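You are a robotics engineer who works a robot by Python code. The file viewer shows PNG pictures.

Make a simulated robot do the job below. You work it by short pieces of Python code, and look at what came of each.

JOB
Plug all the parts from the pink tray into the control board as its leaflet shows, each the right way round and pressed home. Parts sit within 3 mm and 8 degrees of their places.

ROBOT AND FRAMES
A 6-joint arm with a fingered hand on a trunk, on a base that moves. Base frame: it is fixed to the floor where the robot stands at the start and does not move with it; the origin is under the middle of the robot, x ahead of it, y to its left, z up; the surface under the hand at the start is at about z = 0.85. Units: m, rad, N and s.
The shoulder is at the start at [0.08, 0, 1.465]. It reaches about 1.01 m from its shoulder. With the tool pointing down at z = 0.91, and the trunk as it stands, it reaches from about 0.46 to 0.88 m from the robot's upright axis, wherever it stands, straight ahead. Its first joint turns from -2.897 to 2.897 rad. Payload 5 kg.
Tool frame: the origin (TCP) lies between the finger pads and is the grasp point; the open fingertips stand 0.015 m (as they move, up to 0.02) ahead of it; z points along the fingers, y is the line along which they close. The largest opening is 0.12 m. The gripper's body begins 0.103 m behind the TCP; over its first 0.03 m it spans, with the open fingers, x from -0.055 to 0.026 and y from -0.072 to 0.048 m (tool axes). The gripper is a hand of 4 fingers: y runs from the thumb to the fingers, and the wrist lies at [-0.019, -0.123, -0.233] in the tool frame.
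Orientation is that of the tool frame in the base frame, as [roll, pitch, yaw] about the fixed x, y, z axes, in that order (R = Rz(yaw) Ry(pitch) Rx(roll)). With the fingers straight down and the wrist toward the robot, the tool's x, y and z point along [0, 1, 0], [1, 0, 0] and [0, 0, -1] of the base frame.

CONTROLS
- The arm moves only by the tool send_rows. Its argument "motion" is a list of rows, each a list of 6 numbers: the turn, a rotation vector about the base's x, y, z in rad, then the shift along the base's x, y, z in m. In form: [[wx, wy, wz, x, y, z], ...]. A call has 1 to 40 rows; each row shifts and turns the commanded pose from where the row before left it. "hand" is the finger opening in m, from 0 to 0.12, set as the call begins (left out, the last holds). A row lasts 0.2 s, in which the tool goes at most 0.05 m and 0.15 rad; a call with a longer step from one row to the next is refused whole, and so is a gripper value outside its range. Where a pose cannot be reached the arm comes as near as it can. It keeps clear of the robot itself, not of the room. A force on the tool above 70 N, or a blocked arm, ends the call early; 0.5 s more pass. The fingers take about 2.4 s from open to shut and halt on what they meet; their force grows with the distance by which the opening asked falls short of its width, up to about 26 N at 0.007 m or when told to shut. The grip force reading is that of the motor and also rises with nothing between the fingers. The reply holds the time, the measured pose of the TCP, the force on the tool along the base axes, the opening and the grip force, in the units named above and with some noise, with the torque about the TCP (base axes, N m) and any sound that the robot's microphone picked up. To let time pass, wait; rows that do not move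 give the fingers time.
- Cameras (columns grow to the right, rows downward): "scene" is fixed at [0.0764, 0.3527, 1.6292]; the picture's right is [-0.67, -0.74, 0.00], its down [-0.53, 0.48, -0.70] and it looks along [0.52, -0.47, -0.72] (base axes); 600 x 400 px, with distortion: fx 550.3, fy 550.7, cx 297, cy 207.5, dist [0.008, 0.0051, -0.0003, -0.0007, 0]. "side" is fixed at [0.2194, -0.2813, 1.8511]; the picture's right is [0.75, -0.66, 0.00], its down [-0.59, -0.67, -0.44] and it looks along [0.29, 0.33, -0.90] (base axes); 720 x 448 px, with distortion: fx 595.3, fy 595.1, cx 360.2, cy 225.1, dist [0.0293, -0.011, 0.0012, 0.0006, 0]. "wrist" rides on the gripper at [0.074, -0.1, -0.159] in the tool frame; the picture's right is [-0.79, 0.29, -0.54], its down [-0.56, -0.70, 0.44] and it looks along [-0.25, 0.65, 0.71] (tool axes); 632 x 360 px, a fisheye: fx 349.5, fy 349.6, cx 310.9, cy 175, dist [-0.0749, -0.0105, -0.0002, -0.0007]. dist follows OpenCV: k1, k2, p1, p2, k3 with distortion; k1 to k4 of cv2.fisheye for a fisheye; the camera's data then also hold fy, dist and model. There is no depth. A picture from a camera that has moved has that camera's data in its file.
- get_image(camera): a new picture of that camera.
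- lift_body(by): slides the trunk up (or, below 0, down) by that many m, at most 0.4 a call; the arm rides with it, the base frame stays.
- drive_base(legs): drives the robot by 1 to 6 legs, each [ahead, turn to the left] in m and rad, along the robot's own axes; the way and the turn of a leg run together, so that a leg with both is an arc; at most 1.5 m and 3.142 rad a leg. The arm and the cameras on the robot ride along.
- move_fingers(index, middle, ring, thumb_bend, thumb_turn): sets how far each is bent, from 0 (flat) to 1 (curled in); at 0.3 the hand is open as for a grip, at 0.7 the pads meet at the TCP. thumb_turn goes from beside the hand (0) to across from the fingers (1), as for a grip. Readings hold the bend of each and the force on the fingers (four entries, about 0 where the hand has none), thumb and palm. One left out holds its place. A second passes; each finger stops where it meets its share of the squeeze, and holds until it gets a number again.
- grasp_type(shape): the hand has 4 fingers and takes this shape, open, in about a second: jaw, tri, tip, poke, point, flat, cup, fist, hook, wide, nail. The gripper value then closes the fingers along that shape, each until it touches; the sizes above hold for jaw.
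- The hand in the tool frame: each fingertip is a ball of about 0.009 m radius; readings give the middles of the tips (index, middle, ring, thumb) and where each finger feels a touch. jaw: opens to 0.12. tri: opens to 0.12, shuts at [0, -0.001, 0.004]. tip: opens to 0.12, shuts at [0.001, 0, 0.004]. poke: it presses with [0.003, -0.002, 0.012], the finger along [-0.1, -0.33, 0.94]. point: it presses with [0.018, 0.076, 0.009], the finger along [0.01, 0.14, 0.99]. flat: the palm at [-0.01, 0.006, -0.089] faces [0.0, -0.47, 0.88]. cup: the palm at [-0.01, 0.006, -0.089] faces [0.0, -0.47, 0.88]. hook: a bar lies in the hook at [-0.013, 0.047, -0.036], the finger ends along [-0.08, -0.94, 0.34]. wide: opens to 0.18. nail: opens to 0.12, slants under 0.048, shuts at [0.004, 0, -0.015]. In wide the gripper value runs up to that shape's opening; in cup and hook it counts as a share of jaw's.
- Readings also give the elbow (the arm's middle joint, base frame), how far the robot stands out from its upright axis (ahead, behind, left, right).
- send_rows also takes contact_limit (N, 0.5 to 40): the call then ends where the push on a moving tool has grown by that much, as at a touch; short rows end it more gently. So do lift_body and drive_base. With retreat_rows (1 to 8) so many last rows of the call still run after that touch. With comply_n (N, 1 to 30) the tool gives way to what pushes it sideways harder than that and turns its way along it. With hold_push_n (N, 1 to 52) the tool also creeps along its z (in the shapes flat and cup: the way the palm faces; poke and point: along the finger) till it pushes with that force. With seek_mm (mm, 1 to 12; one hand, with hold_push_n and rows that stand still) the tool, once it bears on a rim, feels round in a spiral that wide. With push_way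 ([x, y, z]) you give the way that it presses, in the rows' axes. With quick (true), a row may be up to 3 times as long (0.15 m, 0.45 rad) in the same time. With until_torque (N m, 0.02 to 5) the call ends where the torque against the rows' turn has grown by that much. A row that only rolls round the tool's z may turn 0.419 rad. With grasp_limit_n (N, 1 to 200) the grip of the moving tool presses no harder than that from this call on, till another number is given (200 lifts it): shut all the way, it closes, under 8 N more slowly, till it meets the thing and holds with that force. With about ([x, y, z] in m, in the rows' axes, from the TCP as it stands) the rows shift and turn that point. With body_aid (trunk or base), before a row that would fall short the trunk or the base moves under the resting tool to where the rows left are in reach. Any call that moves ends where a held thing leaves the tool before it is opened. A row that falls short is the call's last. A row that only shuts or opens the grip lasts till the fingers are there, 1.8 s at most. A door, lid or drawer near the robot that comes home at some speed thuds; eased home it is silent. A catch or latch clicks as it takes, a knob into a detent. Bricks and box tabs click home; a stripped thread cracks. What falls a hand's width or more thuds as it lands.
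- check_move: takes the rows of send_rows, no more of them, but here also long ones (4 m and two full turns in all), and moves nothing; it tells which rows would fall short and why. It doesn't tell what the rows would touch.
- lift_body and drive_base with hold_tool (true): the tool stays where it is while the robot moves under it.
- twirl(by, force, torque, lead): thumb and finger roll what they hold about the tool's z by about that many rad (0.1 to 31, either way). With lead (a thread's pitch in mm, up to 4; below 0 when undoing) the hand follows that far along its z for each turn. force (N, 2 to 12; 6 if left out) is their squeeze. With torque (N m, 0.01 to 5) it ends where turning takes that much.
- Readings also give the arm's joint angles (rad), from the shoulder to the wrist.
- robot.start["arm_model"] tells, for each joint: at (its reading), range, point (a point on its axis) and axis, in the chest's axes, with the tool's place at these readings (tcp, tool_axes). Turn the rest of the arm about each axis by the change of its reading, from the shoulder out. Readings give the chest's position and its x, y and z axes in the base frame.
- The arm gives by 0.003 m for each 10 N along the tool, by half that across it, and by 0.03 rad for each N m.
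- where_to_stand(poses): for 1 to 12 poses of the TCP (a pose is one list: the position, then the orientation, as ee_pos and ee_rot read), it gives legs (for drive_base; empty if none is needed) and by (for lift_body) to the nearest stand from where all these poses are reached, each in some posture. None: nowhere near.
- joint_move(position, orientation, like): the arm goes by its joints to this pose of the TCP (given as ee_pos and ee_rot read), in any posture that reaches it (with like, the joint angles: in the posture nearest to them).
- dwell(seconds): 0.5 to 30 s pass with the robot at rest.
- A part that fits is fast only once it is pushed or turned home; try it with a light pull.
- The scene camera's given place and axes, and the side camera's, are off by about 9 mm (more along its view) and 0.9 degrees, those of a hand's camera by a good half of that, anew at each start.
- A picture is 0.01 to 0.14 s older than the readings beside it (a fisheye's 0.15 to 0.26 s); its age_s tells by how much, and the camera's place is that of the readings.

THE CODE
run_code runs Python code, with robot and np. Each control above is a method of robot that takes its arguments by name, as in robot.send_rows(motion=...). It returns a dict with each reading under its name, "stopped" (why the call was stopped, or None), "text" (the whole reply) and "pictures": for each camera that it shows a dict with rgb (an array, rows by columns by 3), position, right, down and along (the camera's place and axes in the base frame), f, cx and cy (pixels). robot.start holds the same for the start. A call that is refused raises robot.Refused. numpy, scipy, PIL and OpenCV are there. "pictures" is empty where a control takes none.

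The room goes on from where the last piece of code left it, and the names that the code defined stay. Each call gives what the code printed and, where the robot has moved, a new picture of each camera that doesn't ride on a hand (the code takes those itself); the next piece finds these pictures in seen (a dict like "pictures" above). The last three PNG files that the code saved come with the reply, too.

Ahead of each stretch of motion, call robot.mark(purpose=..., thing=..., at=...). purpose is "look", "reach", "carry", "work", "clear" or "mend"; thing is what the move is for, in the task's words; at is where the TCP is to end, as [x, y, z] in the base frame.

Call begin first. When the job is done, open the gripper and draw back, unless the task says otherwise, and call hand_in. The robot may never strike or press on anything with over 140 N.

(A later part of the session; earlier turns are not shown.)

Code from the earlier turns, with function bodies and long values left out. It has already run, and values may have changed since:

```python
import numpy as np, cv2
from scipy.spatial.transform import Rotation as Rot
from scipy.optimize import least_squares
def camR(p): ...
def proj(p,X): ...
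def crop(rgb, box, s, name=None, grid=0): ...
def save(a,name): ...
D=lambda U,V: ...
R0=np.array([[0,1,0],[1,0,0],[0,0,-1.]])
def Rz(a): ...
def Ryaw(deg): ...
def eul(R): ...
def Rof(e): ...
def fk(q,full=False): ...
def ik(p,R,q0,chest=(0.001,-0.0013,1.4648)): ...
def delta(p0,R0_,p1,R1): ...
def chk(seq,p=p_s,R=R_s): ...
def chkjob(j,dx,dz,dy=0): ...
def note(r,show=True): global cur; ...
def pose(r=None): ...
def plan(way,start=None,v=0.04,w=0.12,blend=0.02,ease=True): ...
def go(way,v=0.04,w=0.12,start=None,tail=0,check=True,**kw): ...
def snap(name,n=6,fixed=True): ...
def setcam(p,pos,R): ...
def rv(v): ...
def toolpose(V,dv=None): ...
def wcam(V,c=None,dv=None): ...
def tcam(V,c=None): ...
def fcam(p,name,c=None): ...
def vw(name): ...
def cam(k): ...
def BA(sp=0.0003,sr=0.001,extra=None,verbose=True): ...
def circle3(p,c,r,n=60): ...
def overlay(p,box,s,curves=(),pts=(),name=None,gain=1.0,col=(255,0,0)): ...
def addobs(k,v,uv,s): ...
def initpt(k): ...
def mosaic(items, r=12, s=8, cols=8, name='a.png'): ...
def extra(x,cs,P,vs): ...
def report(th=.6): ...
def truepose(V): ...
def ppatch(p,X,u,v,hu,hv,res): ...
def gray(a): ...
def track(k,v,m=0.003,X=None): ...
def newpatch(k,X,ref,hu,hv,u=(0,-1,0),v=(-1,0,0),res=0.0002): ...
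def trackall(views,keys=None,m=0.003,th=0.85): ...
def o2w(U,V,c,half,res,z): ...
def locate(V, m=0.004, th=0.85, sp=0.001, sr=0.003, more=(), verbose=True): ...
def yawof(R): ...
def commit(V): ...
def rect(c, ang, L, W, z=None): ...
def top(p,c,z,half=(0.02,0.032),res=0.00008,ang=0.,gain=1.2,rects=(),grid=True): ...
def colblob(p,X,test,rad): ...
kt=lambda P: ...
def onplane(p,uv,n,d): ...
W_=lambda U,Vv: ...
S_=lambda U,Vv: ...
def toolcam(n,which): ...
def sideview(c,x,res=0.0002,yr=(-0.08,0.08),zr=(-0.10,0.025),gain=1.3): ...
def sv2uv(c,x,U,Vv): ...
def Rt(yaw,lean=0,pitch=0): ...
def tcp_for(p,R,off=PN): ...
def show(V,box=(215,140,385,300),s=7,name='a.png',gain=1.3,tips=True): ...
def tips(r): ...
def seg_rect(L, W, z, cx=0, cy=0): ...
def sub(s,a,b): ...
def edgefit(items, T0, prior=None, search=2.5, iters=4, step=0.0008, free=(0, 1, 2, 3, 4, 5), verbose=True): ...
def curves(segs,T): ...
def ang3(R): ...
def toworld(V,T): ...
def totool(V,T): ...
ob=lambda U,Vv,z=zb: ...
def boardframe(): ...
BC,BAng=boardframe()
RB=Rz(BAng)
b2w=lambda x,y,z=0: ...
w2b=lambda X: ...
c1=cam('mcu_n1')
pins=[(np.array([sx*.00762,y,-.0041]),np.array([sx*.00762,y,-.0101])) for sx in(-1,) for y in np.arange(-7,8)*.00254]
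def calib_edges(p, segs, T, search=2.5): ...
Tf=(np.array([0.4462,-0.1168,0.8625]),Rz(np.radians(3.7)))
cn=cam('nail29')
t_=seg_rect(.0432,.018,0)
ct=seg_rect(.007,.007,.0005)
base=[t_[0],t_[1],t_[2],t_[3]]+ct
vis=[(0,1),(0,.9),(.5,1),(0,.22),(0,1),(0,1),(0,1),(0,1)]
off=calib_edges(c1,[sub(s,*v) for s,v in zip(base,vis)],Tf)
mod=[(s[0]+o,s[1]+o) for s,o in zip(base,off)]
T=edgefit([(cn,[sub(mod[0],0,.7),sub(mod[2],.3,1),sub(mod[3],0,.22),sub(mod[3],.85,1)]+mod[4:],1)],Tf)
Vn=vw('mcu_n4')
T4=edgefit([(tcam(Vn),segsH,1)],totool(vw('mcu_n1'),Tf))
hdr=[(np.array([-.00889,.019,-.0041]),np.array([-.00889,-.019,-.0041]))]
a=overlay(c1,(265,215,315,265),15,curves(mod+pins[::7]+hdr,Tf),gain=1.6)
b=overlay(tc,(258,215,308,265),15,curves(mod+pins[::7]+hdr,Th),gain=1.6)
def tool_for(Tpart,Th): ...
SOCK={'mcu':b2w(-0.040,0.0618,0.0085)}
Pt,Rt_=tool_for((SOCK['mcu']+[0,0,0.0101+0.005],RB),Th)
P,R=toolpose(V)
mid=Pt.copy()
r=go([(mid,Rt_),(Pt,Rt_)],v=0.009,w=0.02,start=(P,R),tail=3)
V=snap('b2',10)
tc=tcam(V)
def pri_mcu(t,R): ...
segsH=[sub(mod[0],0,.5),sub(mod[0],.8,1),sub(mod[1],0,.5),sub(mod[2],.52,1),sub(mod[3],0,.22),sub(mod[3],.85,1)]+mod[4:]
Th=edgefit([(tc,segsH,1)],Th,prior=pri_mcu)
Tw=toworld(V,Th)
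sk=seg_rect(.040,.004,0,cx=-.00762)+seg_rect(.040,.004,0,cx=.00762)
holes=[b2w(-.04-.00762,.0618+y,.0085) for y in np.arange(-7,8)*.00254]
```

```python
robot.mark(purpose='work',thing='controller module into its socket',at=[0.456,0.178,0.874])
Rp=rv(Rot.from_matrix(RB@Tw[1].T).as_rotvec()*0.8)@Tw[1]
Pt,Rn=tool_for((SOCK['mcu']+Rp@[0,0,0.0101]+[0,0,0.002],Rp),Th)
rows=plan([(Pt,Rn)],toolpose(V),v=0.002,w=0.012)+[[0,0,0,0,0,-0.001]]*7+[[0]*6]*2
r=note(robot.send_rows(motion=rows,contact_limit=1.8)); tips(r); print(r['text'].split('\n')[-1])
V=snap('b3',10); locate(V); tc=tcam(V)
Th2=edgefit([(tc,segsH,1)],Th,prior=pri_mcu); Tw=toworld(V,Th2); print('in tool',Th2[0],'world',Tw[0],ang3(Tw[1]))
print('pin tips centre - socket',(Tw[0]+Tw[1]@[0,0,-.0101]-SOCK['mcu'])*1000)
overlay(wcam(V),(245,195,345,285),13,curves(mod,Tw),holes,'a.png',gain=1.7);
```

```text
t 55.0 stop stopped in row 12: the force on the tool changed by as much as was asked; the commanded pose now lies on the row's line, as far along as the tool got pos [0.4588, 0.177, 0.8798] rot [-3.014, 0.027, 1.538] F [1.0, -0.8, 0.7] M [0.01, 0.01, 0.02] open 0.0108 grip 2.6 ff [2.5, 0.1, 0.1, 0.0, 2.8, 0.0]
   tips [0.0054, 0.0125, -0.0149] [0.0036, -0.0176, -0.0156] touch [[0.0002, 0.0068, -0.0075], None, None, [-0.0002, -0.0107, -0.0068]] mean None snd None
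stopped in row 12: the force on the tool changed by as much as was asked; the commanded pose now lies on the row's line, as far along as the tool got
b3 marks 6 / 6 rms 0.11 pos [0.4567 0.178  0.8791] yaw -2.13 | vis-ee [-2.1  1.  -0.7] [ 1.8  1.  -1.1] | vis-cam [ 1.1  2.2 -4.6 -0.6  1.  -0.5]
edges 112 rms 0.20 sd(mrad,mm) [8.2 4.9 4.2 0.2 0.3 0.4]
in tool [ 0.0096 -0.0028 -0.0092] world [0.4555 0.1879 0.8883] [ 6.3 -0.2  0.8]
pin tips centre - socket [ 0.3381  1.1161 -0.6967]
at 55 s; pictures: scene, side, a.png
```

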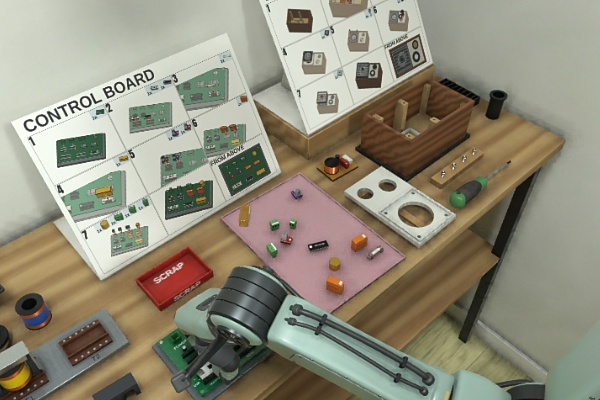

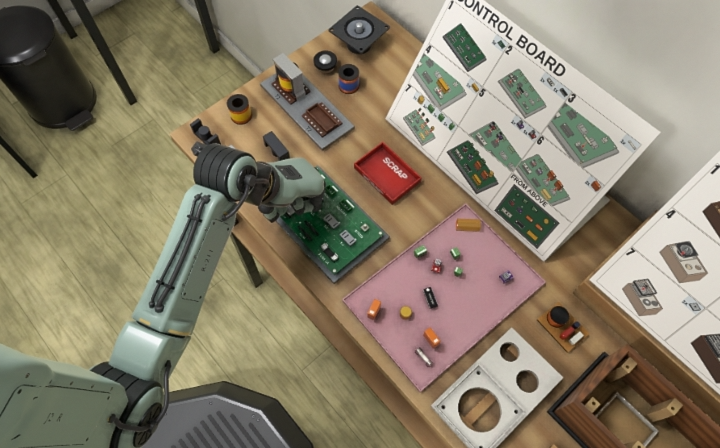

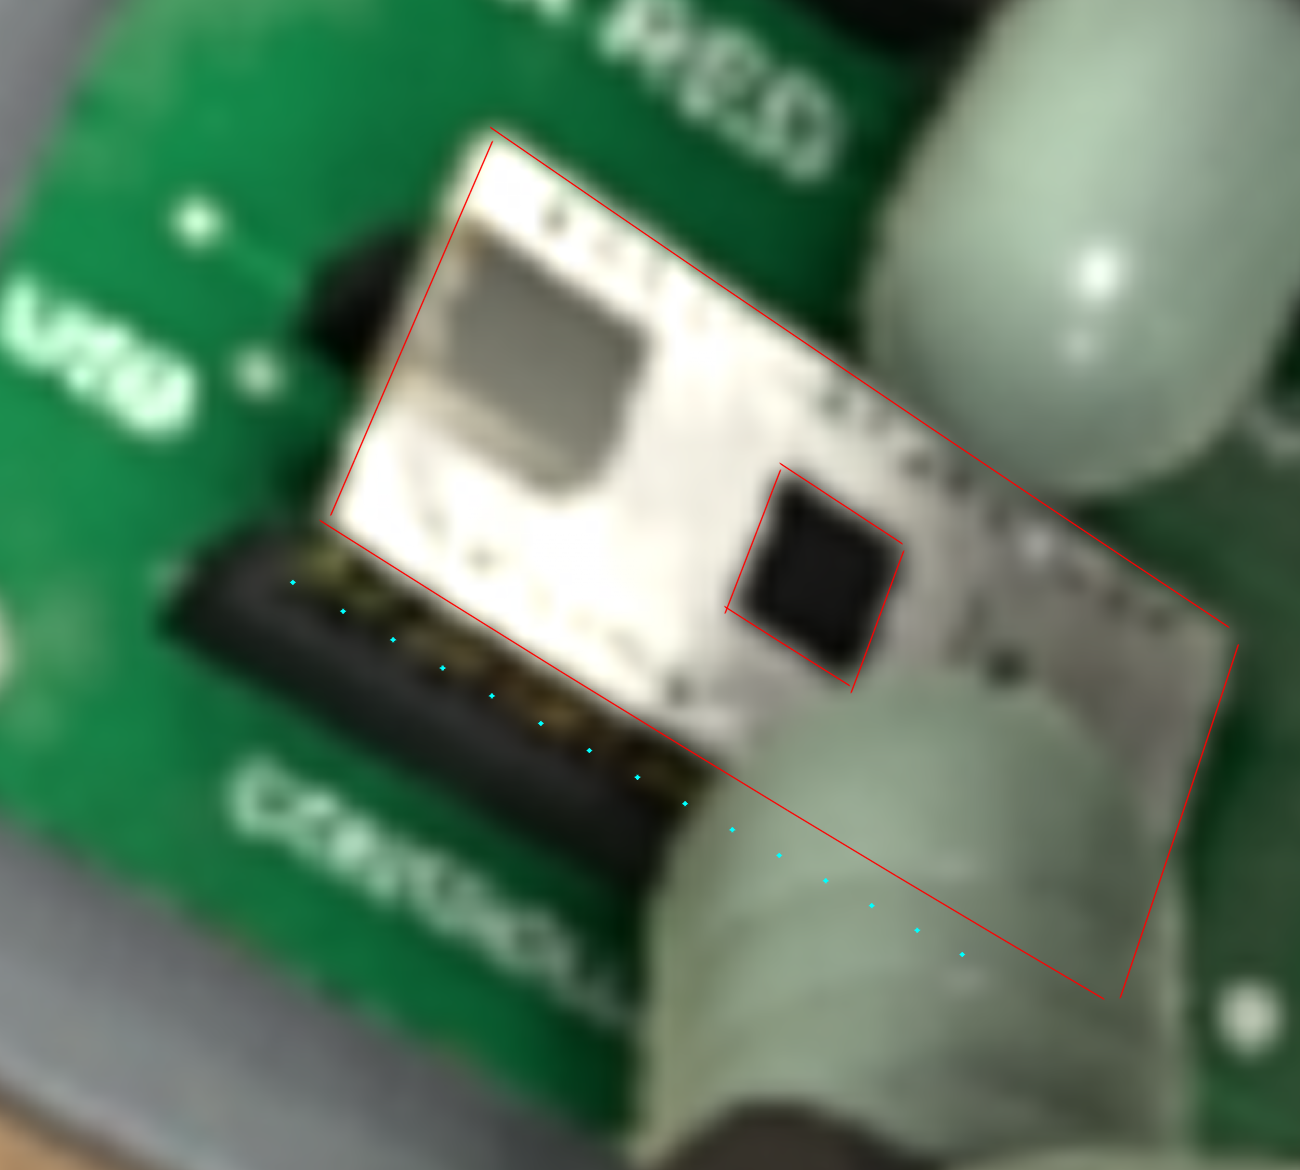

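```python
Th=Th2
def fitheld(V,segs,T,prior=None,sock=None,h=0):
    T=edgefit([(tcam(V),segs,1)],T,prior=prior); Tw=toworld(V,T); print('in tool',T[0],'world',Tw[0],ang3(Tw[1]), 'foot-socket',np.round((Tw[0]+Tw[1]@[0,0,-h]-sock)*1000,1) if sock is not None else '')
    return T,Tw
r=note(robot.send_rows(motion=[[0,0,0,-0.0002,-0.0005,0.0002],[0,0,0,0,-0.0006,0],[0]*6,[0,0,0,0,0,-0.0007],[0,0,0,0,0,-0.0007],[0,0,0,0,0,-0.0006]]+[[0]*6]*3,contact_limit=3)); tips(r); print(r['text'].split('\n')[-1])
V=snap('b4',10); locate(V)
def pri_mcu(t,R):
    m=t+R@np.array([0,-.0095,-.0008]); tz=np.mean([r['touch'][0],r['touch'][3]],0); return np.array([(m[1]-tz[1])/.0005,(m[2]-tz[2])/.001])
Th,Tw=fitheld(V,segsH,Th,pri_mcu,SOCK['mcu'],.0101)
overlay(wcam(V),(245,195,345,285),13,curves(mod,Tw),holes,'a.png',gain=1.7);
```

```text
t 57.0 stop None pos [0.4581, 0.1747, 0.8797] rot [-3.014, 0.027, 1.538] F [0.0, -0.2, 0.3] M [0.01, -0.02, 0.01] open 0.0108 grip 3.3 ff [3.3, 0.0, 0.0, 0.0, 3.4, 0.1]
   tips [0.0054, 0.0125, -0.0149] [0.0031, -0.0181, -0.0162] touch [[0.0008, 0.0071, -0.0076], None, None, [-0.0005, -0.0104, -0.0074]] mean [0.36, -0.07, 0.64] snd None
chest axes: [[1.0, 0.0001, 0.0], [-0.0001, 1.0, 0.0], [0.0, 0.0, 1.0]]
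b4 marks 6 / 6 rms 0.10 pos [0.4561 0.1762 0.8781] yaw -2.17 | vis-ee [-2.   1.5 -1.6] [ 1.8  1.4 -1.8] | vis-cam [-0.5  2.  -4.   0.4  1.2 -0. ]
edges 92 rms 0.43 sd(mrad,mm) [7.7 5.9 5.7 0.3 0.4 0.6]
in tool [ 0.0092 -0.0023 -0.0093] world [0.4553 0.1857 0.8875] [10.2 12.5  5.4] foot-socket [-2.2 -0.7 -1.2]
at 57 s; pictures: scene, side, a.png
```

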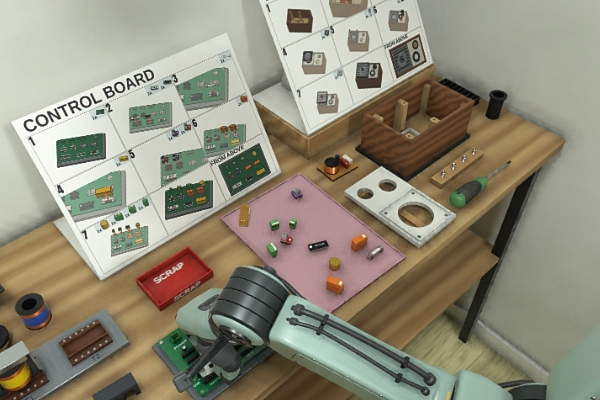

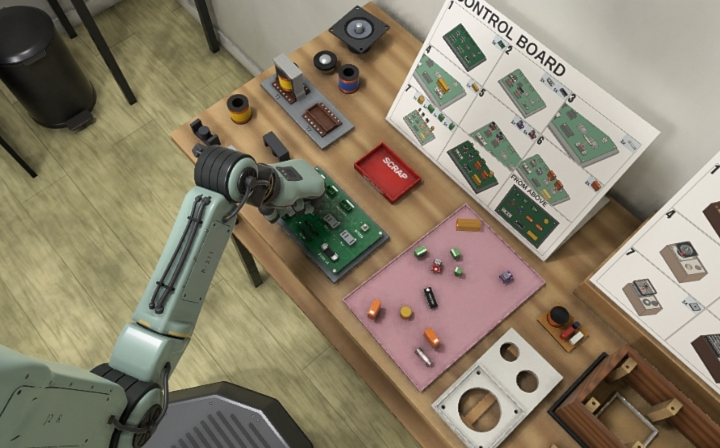

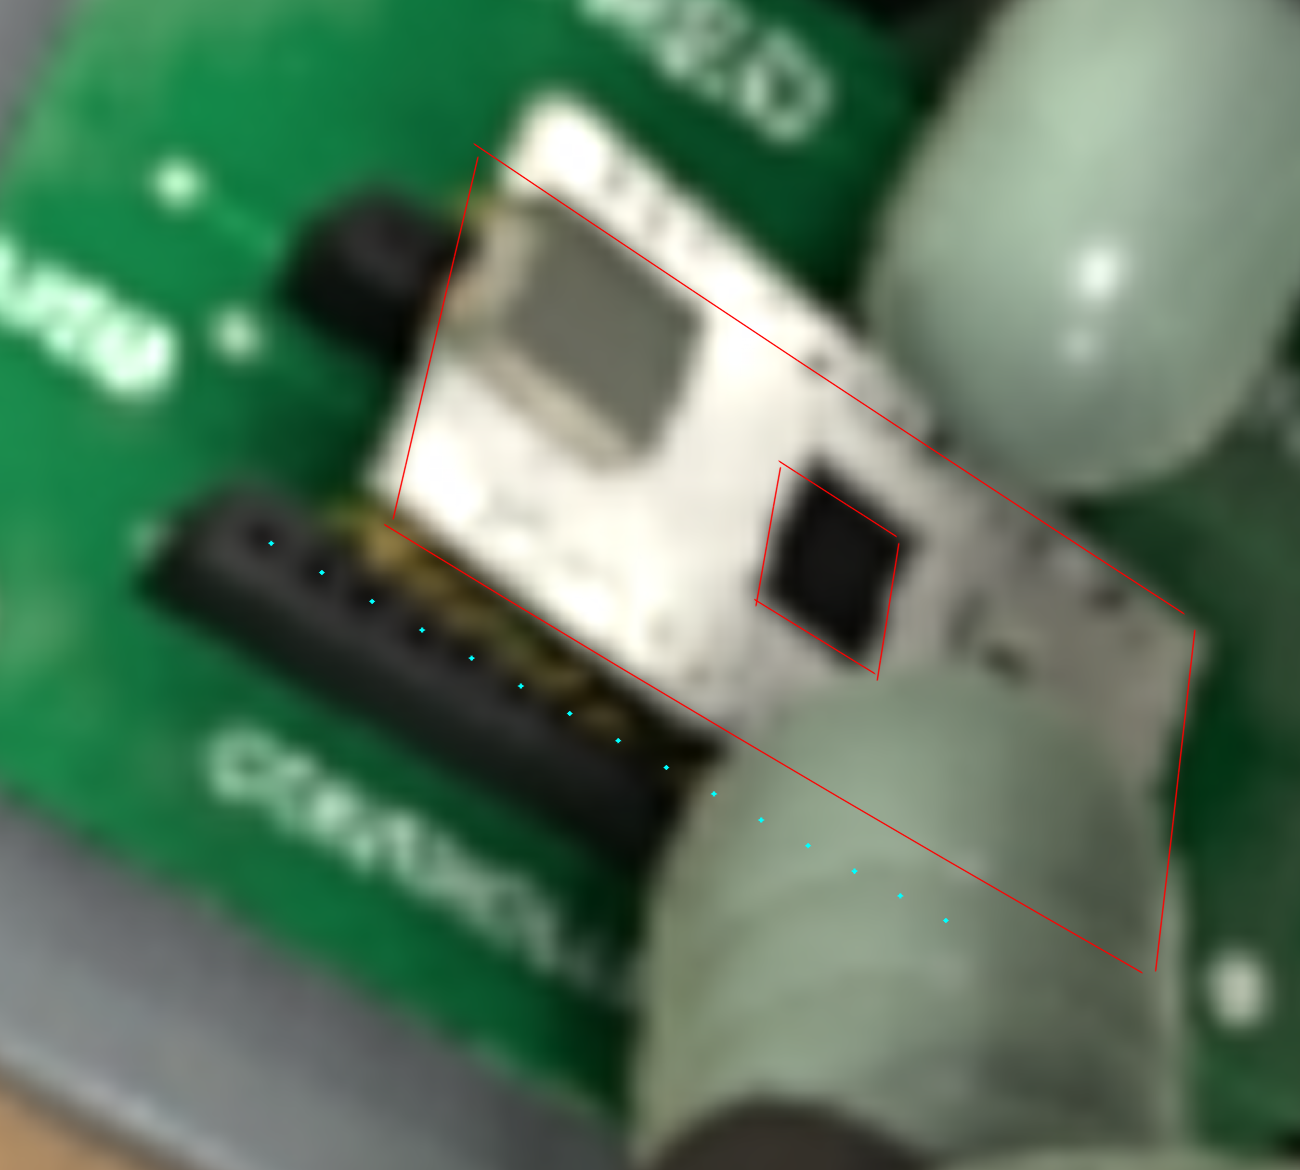

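```python
Th3=Th2; Tw3=toworld(vw('b3'),Th3)
tc=tcam(V); u=np.array([(548,85),(365,490),(1205,640),(838,568)])/13+(245,195); Xm=np.array([[.0095,.0213,0],[-.0094,.0213,0],[.0095,-.0224,0],[0,0,.0005]])
s=least_squares(lambda x:np.r_[(proj(tc,Xm@(rv(x[:3])@Th3[1]).T+Th3[0]+x[3:])-u).ravel(),pri_mcu(Th3[0]+x[3:],rv(x[:3])@Th3[1])*.5],np.zeros(6)); T0=(Th3[0]+s.x[3:],rv(s.x[:3])@Th3[1]); print(s.fun)
Th,Tw=fitheld(V,segsH,T0,pri_mcu,SOCK['mcu'],.0101)
for nm,T_ in [('b3',Tw3),('b4',Tw)]:
    print(nm,[np.round((w2b(T_[0]+T_[1]@[0,y,-.0101])-[-.04,.0618,.0085])*1000,1) for y in (.01778,0,-.01778)])
overlay(wcam(V),(245,195,345,285),13,curves(mod+pins,Tw),holes,'a.png',gain=1.7);
overlay(cam('b4.scene'),(185,350,235,395),22,curves(mod,Tw),name='b.png',gain=1.4);
```

```text
[ 0.1838  0.6376  0.4844 -0.3061  0.4549 -0.2198 -1.0586 -0.293  -0.372   0.0459]
edges 112 rms 0.21 sd(mrad,mm) [8.  4.3 4.9 0.2 0.4 0.6]
in tool [ 0.0102 -0.0032 -0.0115] world [0.4548 0.1867 0.8897] [14.1  0.1 -0.6] foot-socket [-0.4  1.3  0.9]
b3 [array([ 0.2, 18.8,  1.3]), array([ 0.3,  1.1, -0.7]), array([  0.5, -16.6,  -2.7])]
b4 [array([-0.1, 18.5,  5.2]), array([-0.4,  1.3,  0.9]), array([ -0.7, -16. ,  -3.5])]
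at 57 s; pictures: a.png, b.png
```

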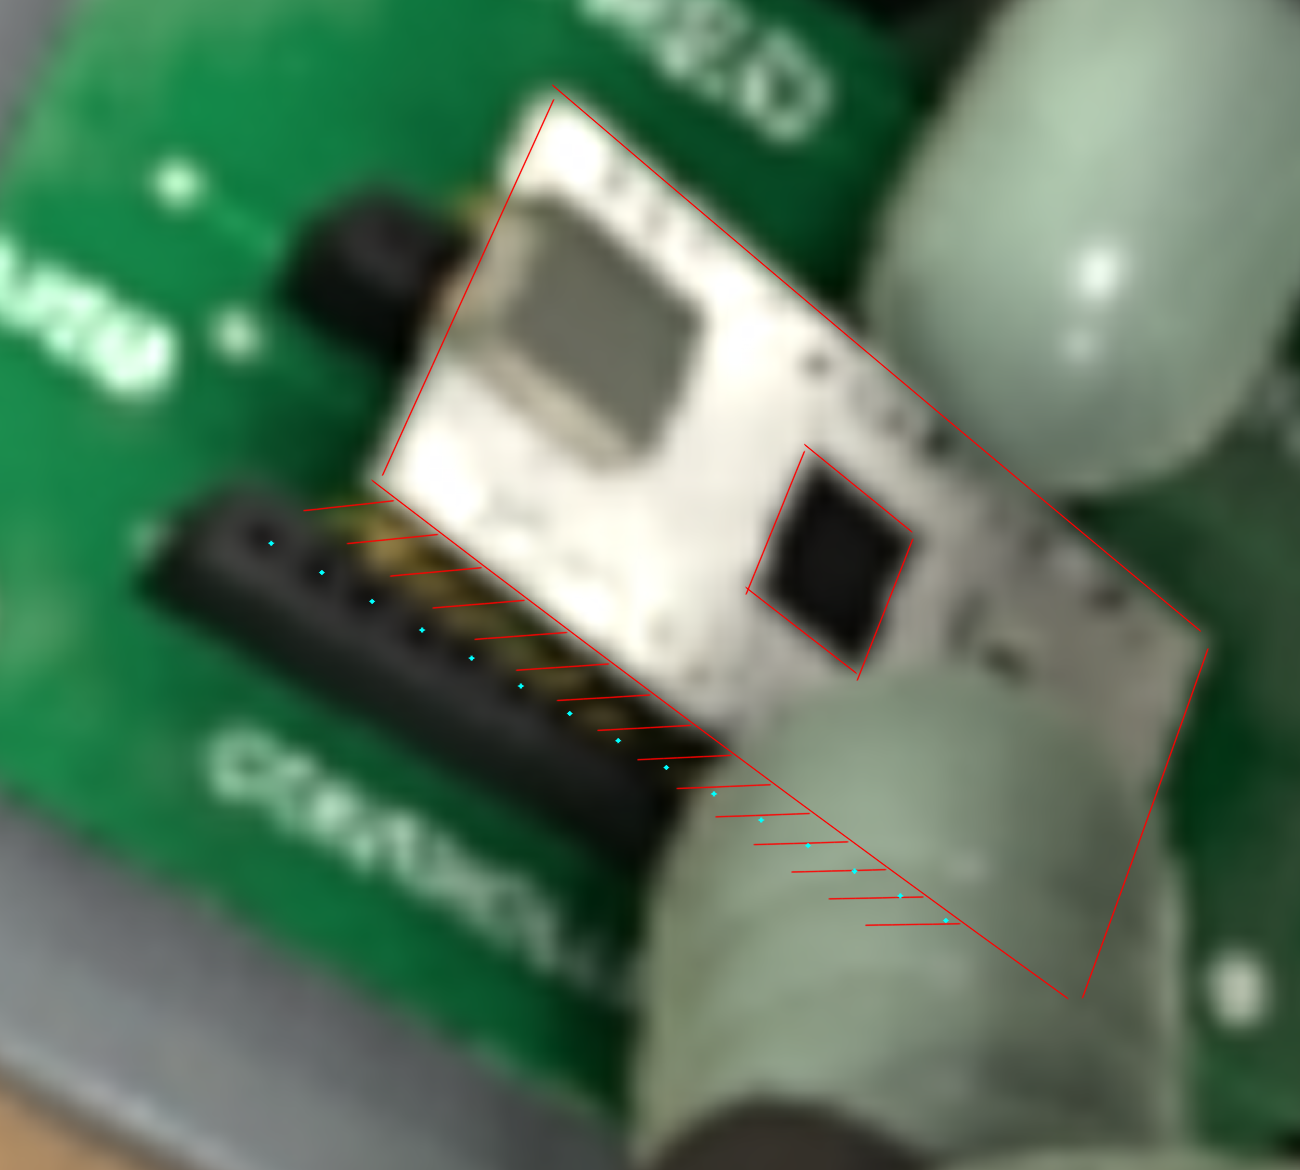

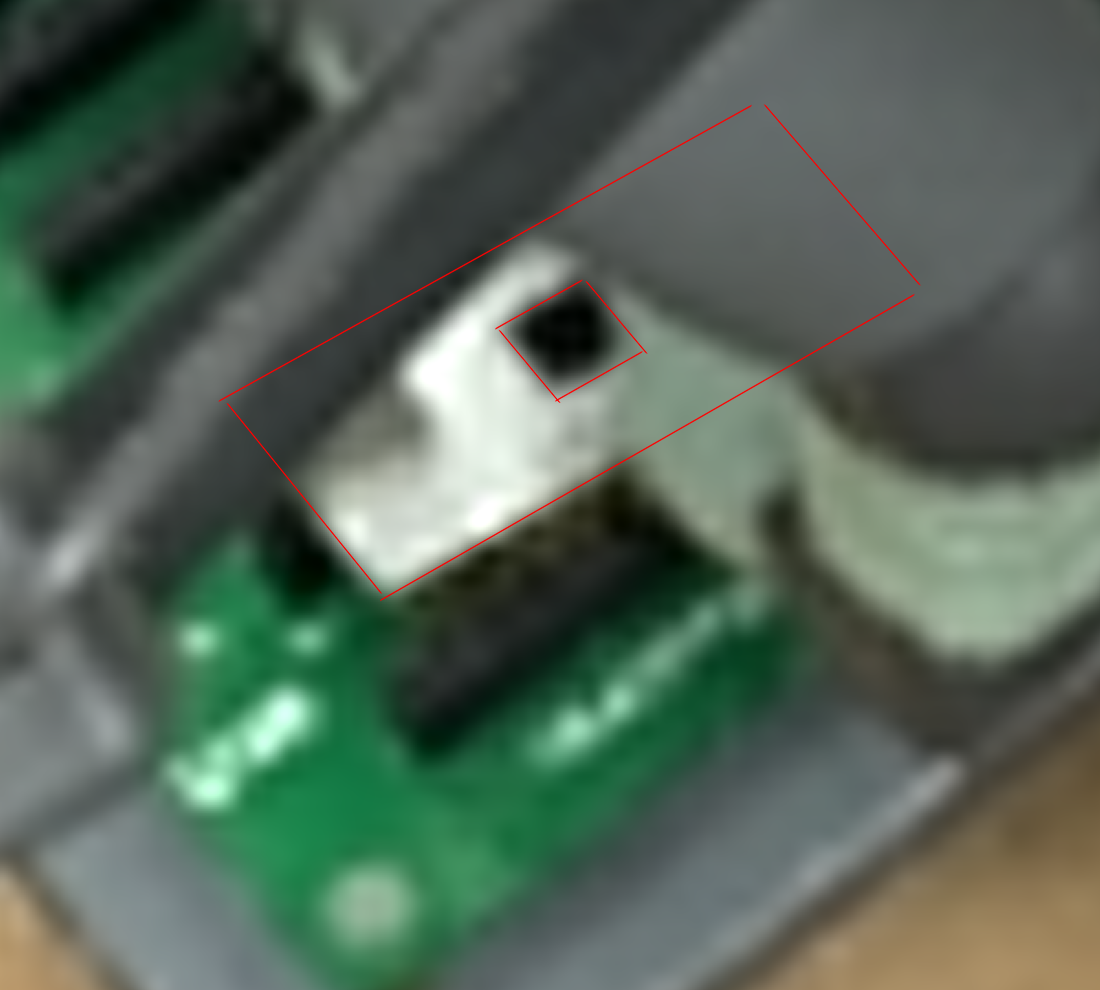

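```python
r=note(robot.send_rows(motion=[[0,0,0,0.0001,0.00065,-0.00015]]*4+[[0]*6]*3,contact_limit=3)); tips(r); print(r['text'].split('\n')[-1])
V=snap('b5',10); locate(V)
def pinsrel(T_): print([np.round((w2b(T_[0]+T_[1]@[0,y,-.0101])-[-.04,.0618,.0085])*1000,1) for y in (.01778,0,-.01778)])
show(V,box=(245,195,345,285),s=13,gain=1.7);
```

```text
t 58.5 stop None pos [0.4585, 0.1788, 0.8786] rot [-3.014, 0.027, 1.538] F [-0.7, -1.5, 1.1] M [0.01, -0.01, 0.01] open 0.0104 grip 4.8 ff [3.8, 0.1, 0.0, 0.0, 4.7, 0.1]
   tips [0.0056, 0.0133, -0.0144] [0.0031, -0.0181, -0.0162] touch [[0.0009, 0.0073, -0.0076], None, None, [-0.0007, -0.0114, -0.0069]] mean [-0.38, -1.66, 0.66] snd None
chest axes: [[1.0, 0.0001, 0.0001], [-0.0001, 1.0, 0.0002], [-0.0001, -0.0002, 1.0]]
b5 marks 6 / 6 rms 0.11 pos [0.4567 0.1791 0.8773] yaw -2.13 | vis-ee [-1.8  0.3 -1.3] [ 1.7  2.  -1.2] | vis-cam [ 2.4  1.  -5.   0.4  1.9 -0.4]
at 59 s; pictures: scene, side, a.png
```

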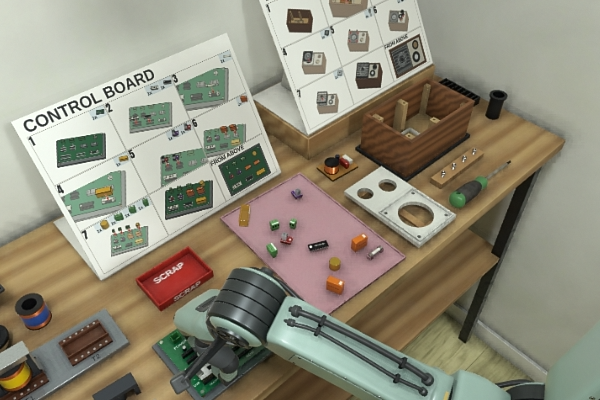

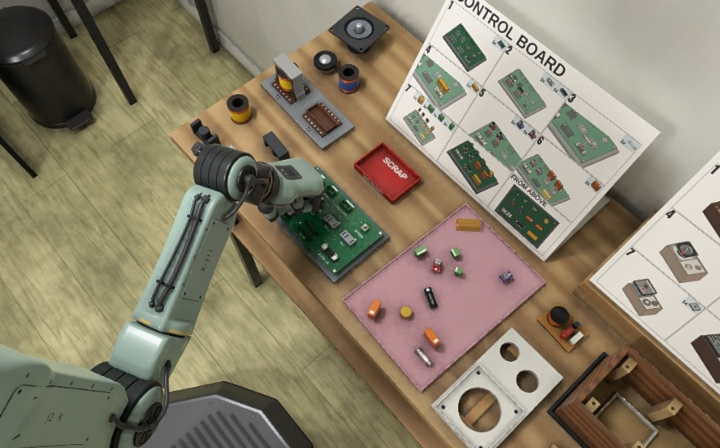

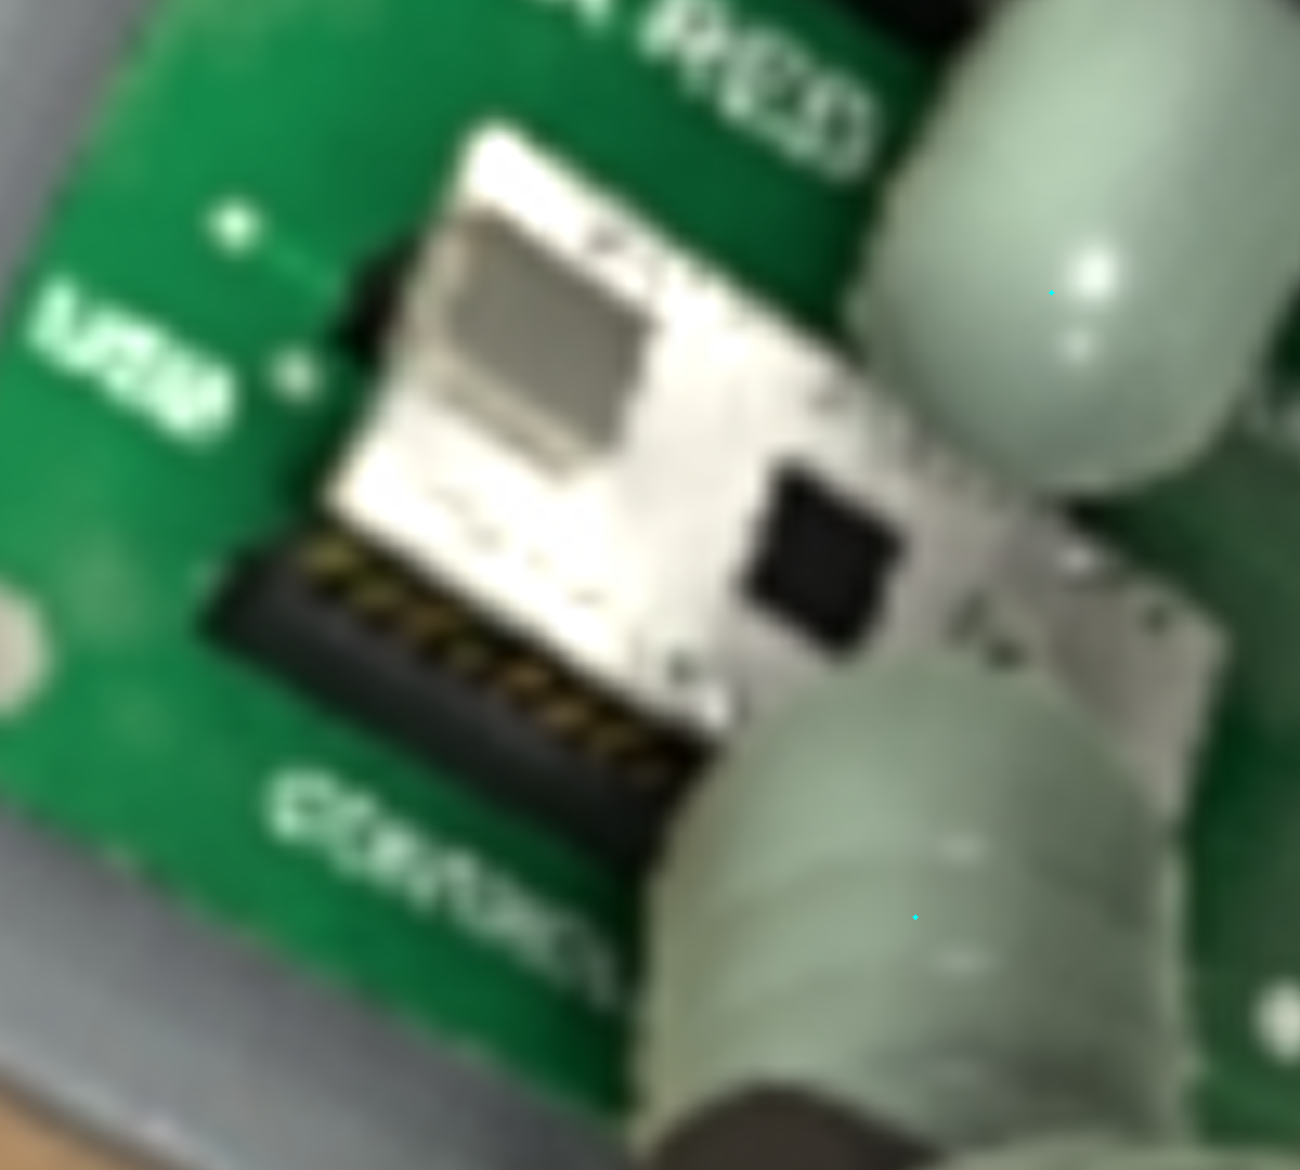

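```python
Th,Tw=fitheld(V,segsH,Th3,pri_mcu,SOCK['mcu'],.0101); pinsrel(Tw)
overlay(wcam(V),(245,195,345,285),13,curves(mod+pins,Tw),holes,'a.png',gain=1.7);
a=top(wcam(V),SOCK['mcu'],SOCK['mcu'][2],half=(0.016,0.028),res=0.00005,ang=np.degrees(BAng),rects=[(.040,.004,.00762,0),(.040,.004,-.00762,0)],gain=2.2); save(a,'b.png')
```

```text
edges 112 rms 0.19 sd(mrad,mm) [7.4 5.  4.4 0.2 0.3 0.5]
in tool [ 0.0103 -0.003  -0.0104] world [0.4554 0.1898 0.8878] [6.9 4.4 1.2] foot-socket [-0.6  3.  -1.2]
[array([-0.6, 20.7,  0.9]), array([-0.5,  3. , -1.2]), array([ -0.5, -14.6,  -3.3])]
at 59 s; pictures: a.png, b.png
```

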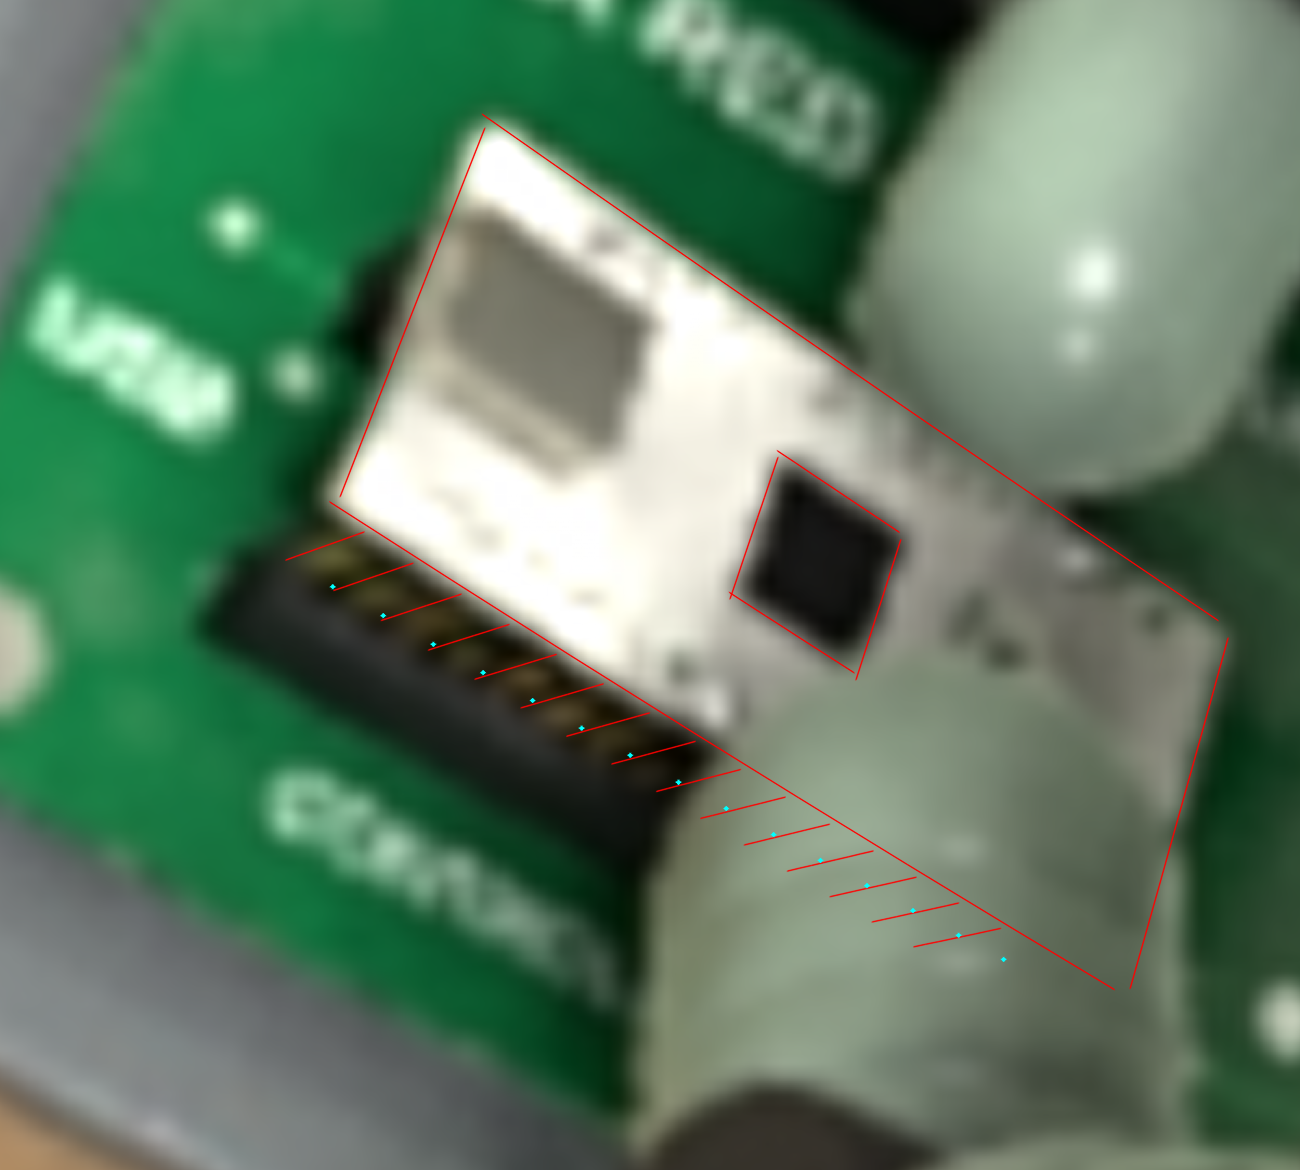

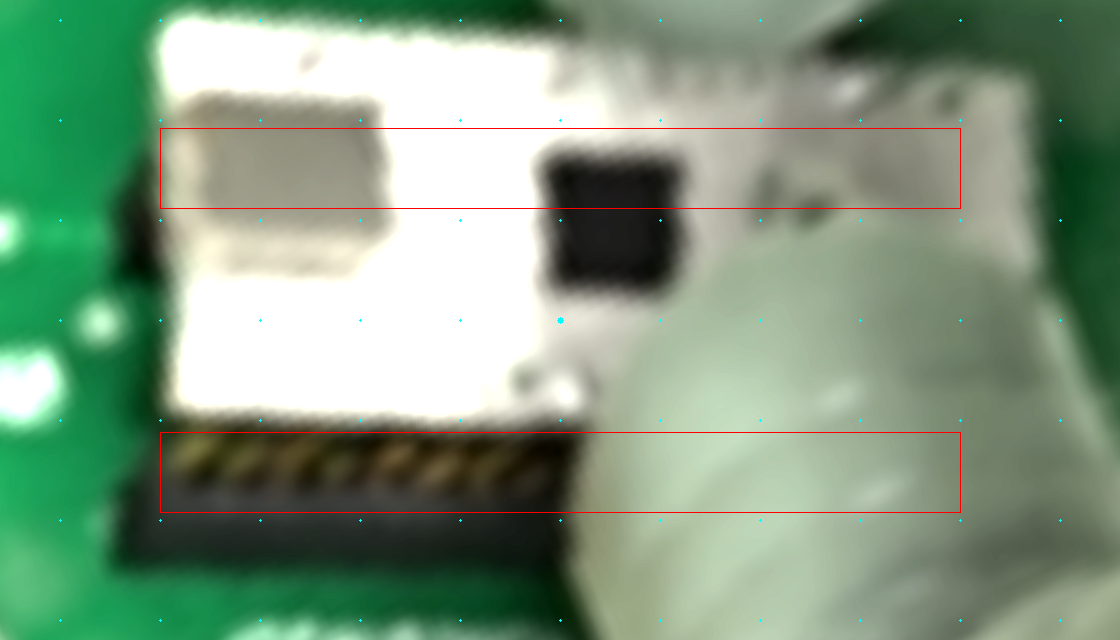

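```python
r=note(robot.send_rows(motion=[[0,0,0,0,-0.0006,0]]+[[0]*6]*5,hold_push_n=4,push_way=[0,0,-1])); tips(r); print(r['text'].split('\n')[-1])
V=snap('b6',10); locate(V)
Th,Tw=fitheld(V,segsH,Th,pri_mcu,SOCK['mcu'],.0101); pinsrel(Tw)
overlay(wcam(V),(245,195,345,285),13,curves(mod,Tw),holes,'a.png',gain=1.7);
```

```text
t 60.0 stop None pos [0.4586, 0.1769, 0.8755] rot [-3.016, 0.025, 1.539] F [-0.2, -0.3, 3.4] M [0.01, 0.01, -0.02] open 0.0109 grip 5.2 ff [5.0, 0.0, 0.0, 0.0, 6.1, 0.0]
   tips [0.0041, 0.013, -0.0153] [0.0047, -0.018, -0.016] touch [[-0.0001, 0.0062, -0.0077], None, None, [0.0024, -0.0125, -0.007]] mean [-0.14, -0.73, 2.86] snd None
chest axes: [[1.0, 0.0001, 0.0001], [-0.0001, 1.0, 0.0001], [-0.0001, -0.0001, 1.0]]
b6 marks 7 / 7 rms 0.19 pos [0.457  0.1787 0.8753] yaw -2.01 | vis-ee [-1.6  1.8 -0.2] [ 1.6 -0.7 -0.4] | vis-cam [ 3.1 -2.4 -2.8  0.5  1.8 -1.3]
edges 112 rms 0.19 sd(mrad,mm) [8.6 5.  4.5 0.2 0.3 0.5]
in tool [ 0.0105 -0.0036 -0.0108] world [0.4551 0.1895 0.8861] [ 7.4 -0.3  0.4] foot-socket [-0.   2.9 -2.9]
[array([-0. , 20.5, -0.6]), array([-0. ,  2.9, -2.9]), array([ -0. , -14.7,  -5.2])]
at 60 s; pictures: scene, side, a.png
```

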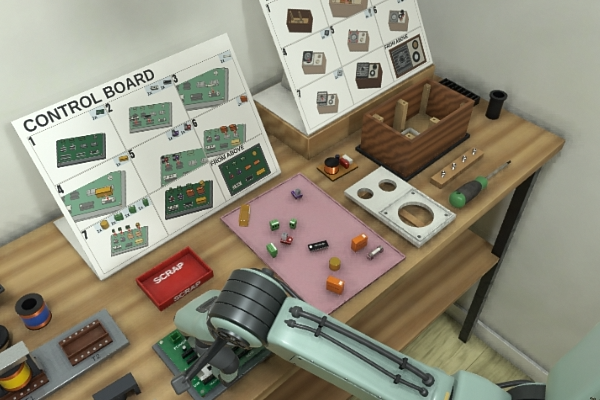

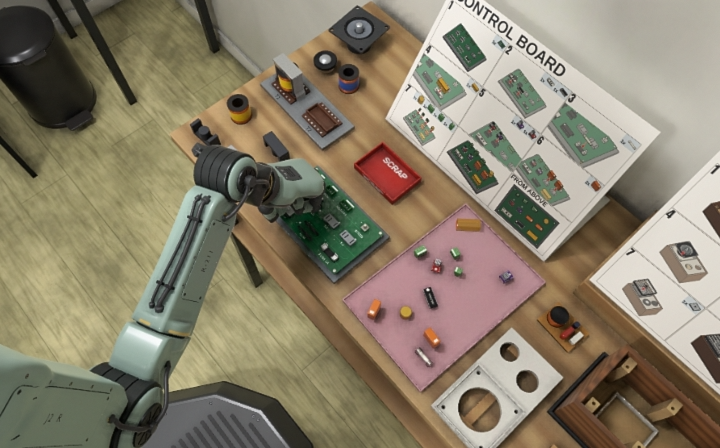

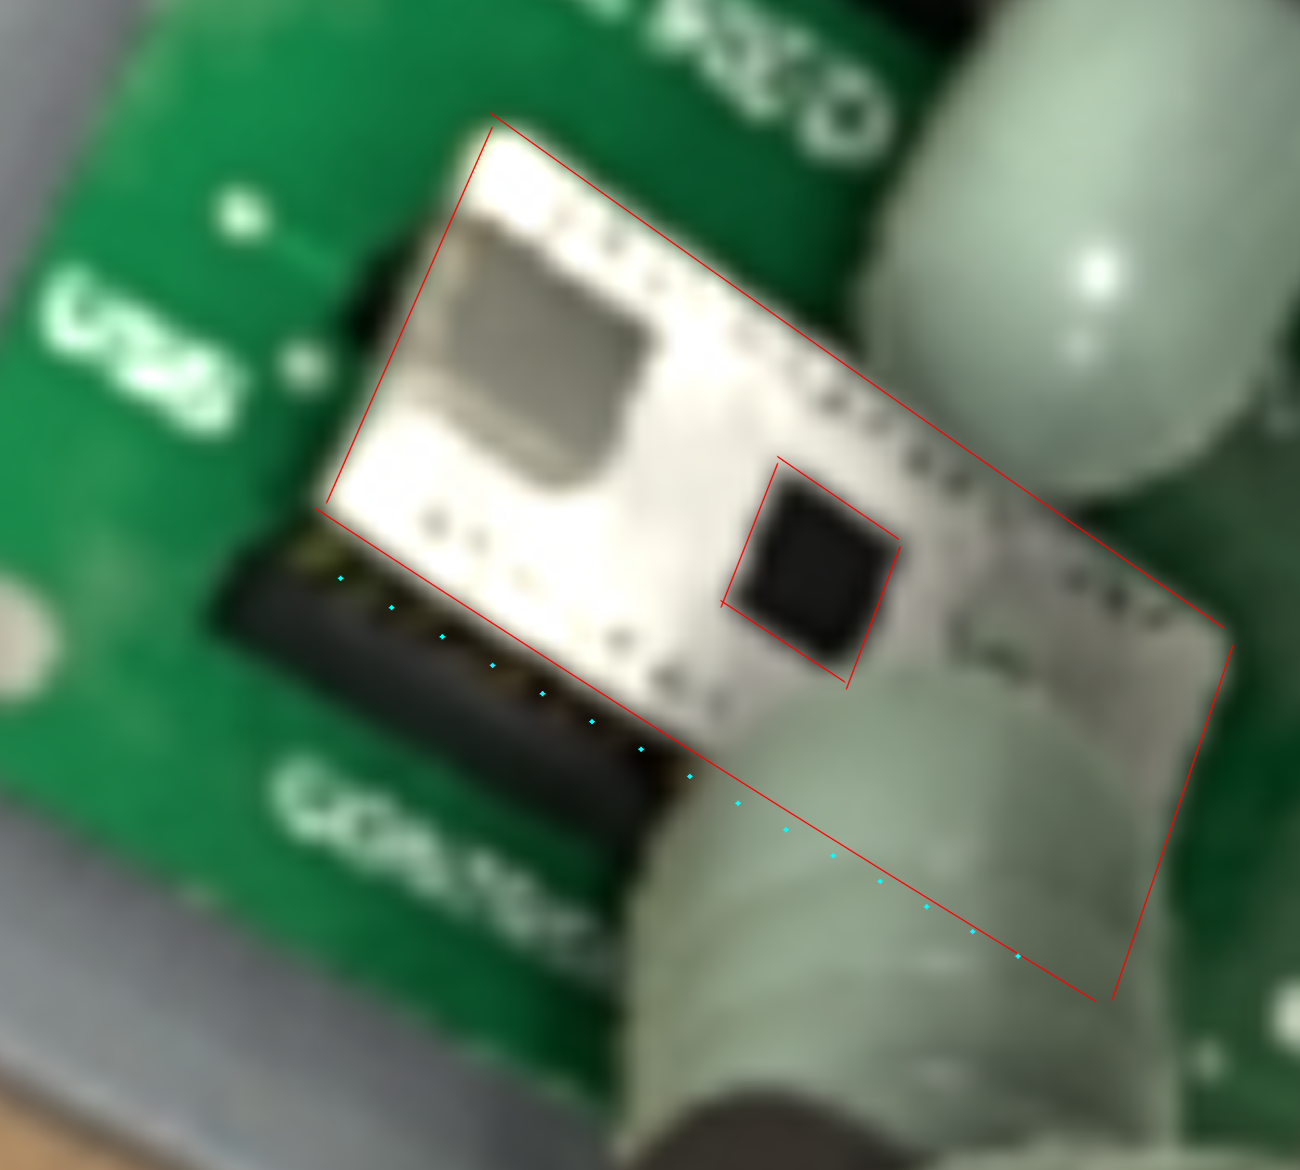

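```python
r=note(robot.send_rows(motion=[[0,0,0,0,-0.0004,0]]*4+[[0]*6]*4,hold_push_n=3,push_way=[0,0,-1])); tips(r); print(r['text'].split('\n')[-1])
V=snap('b7',10); locate(V)
show(V,box=(245,195,345,285),s=13,gain=1.7,name='b.png');
Th,Tw=fitheld(V,segsH,Th,pri_mcu,SOCK['mcu'],.0101); pinsrel(Tw)
overlay(wcam(V),(245,195,345,285),13,curves(mod,Tw),holes,'a.png',gain=1.7);
```

```text
t 61.9 stop None pos [0.4584, 0.1764, 0.8755] rot [-3.016, 0.025, 1.539] F [0.2, 2.7, 4.1] M [-0.01, 0.02, 0.02] open 0.0109 grip 4.9 ff [5.1, 0.1, 0.1, 0.0, 5.6, 0.0]
   tips [0.0041, 0.013, -0.0153] [0.0047, -0.018, -0.016] touch [[0.0001, 0.006, -0.0083], None, None, [0.0011, -0.0124, -0.007]] mean [0.06, 2.38, 2.93] snd None
chest axes: [[1.0, 0.0002, 0.0002], [-0.0002, 1.0, -0.0003], [-0.0002, 0.0003, 1.0]]
b7 marks 6 / 6 rms 0.13 pos [0.4567 0.1783 0.8754] yaw -1.97 | vis-ee [-1.7  1.9 -0.1] [2.1 0.4 0.3] | vis-cam [ 3.7 -1.3 -3.3  0.4  1.8 -1.2]
edges 111 rms 0.18 sd(mrad,mm) [8.2 5.1 4.5 0.2 0.3 0.5]
in tool [ 0.0109 -0.0037 -0.0109] world [0.4548 0.1895 0.8864] [7.5 0.5 0.1] foot-socket [-0.5  2.9 -2.6]
[array([-0.3, 20.5, -0.2]), array([-0.5,  2.9, -2.6]), array([ -0.6, -14.7,  -4.9])]
at 62 s; pictures: scene, side, b.png, a.png
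```

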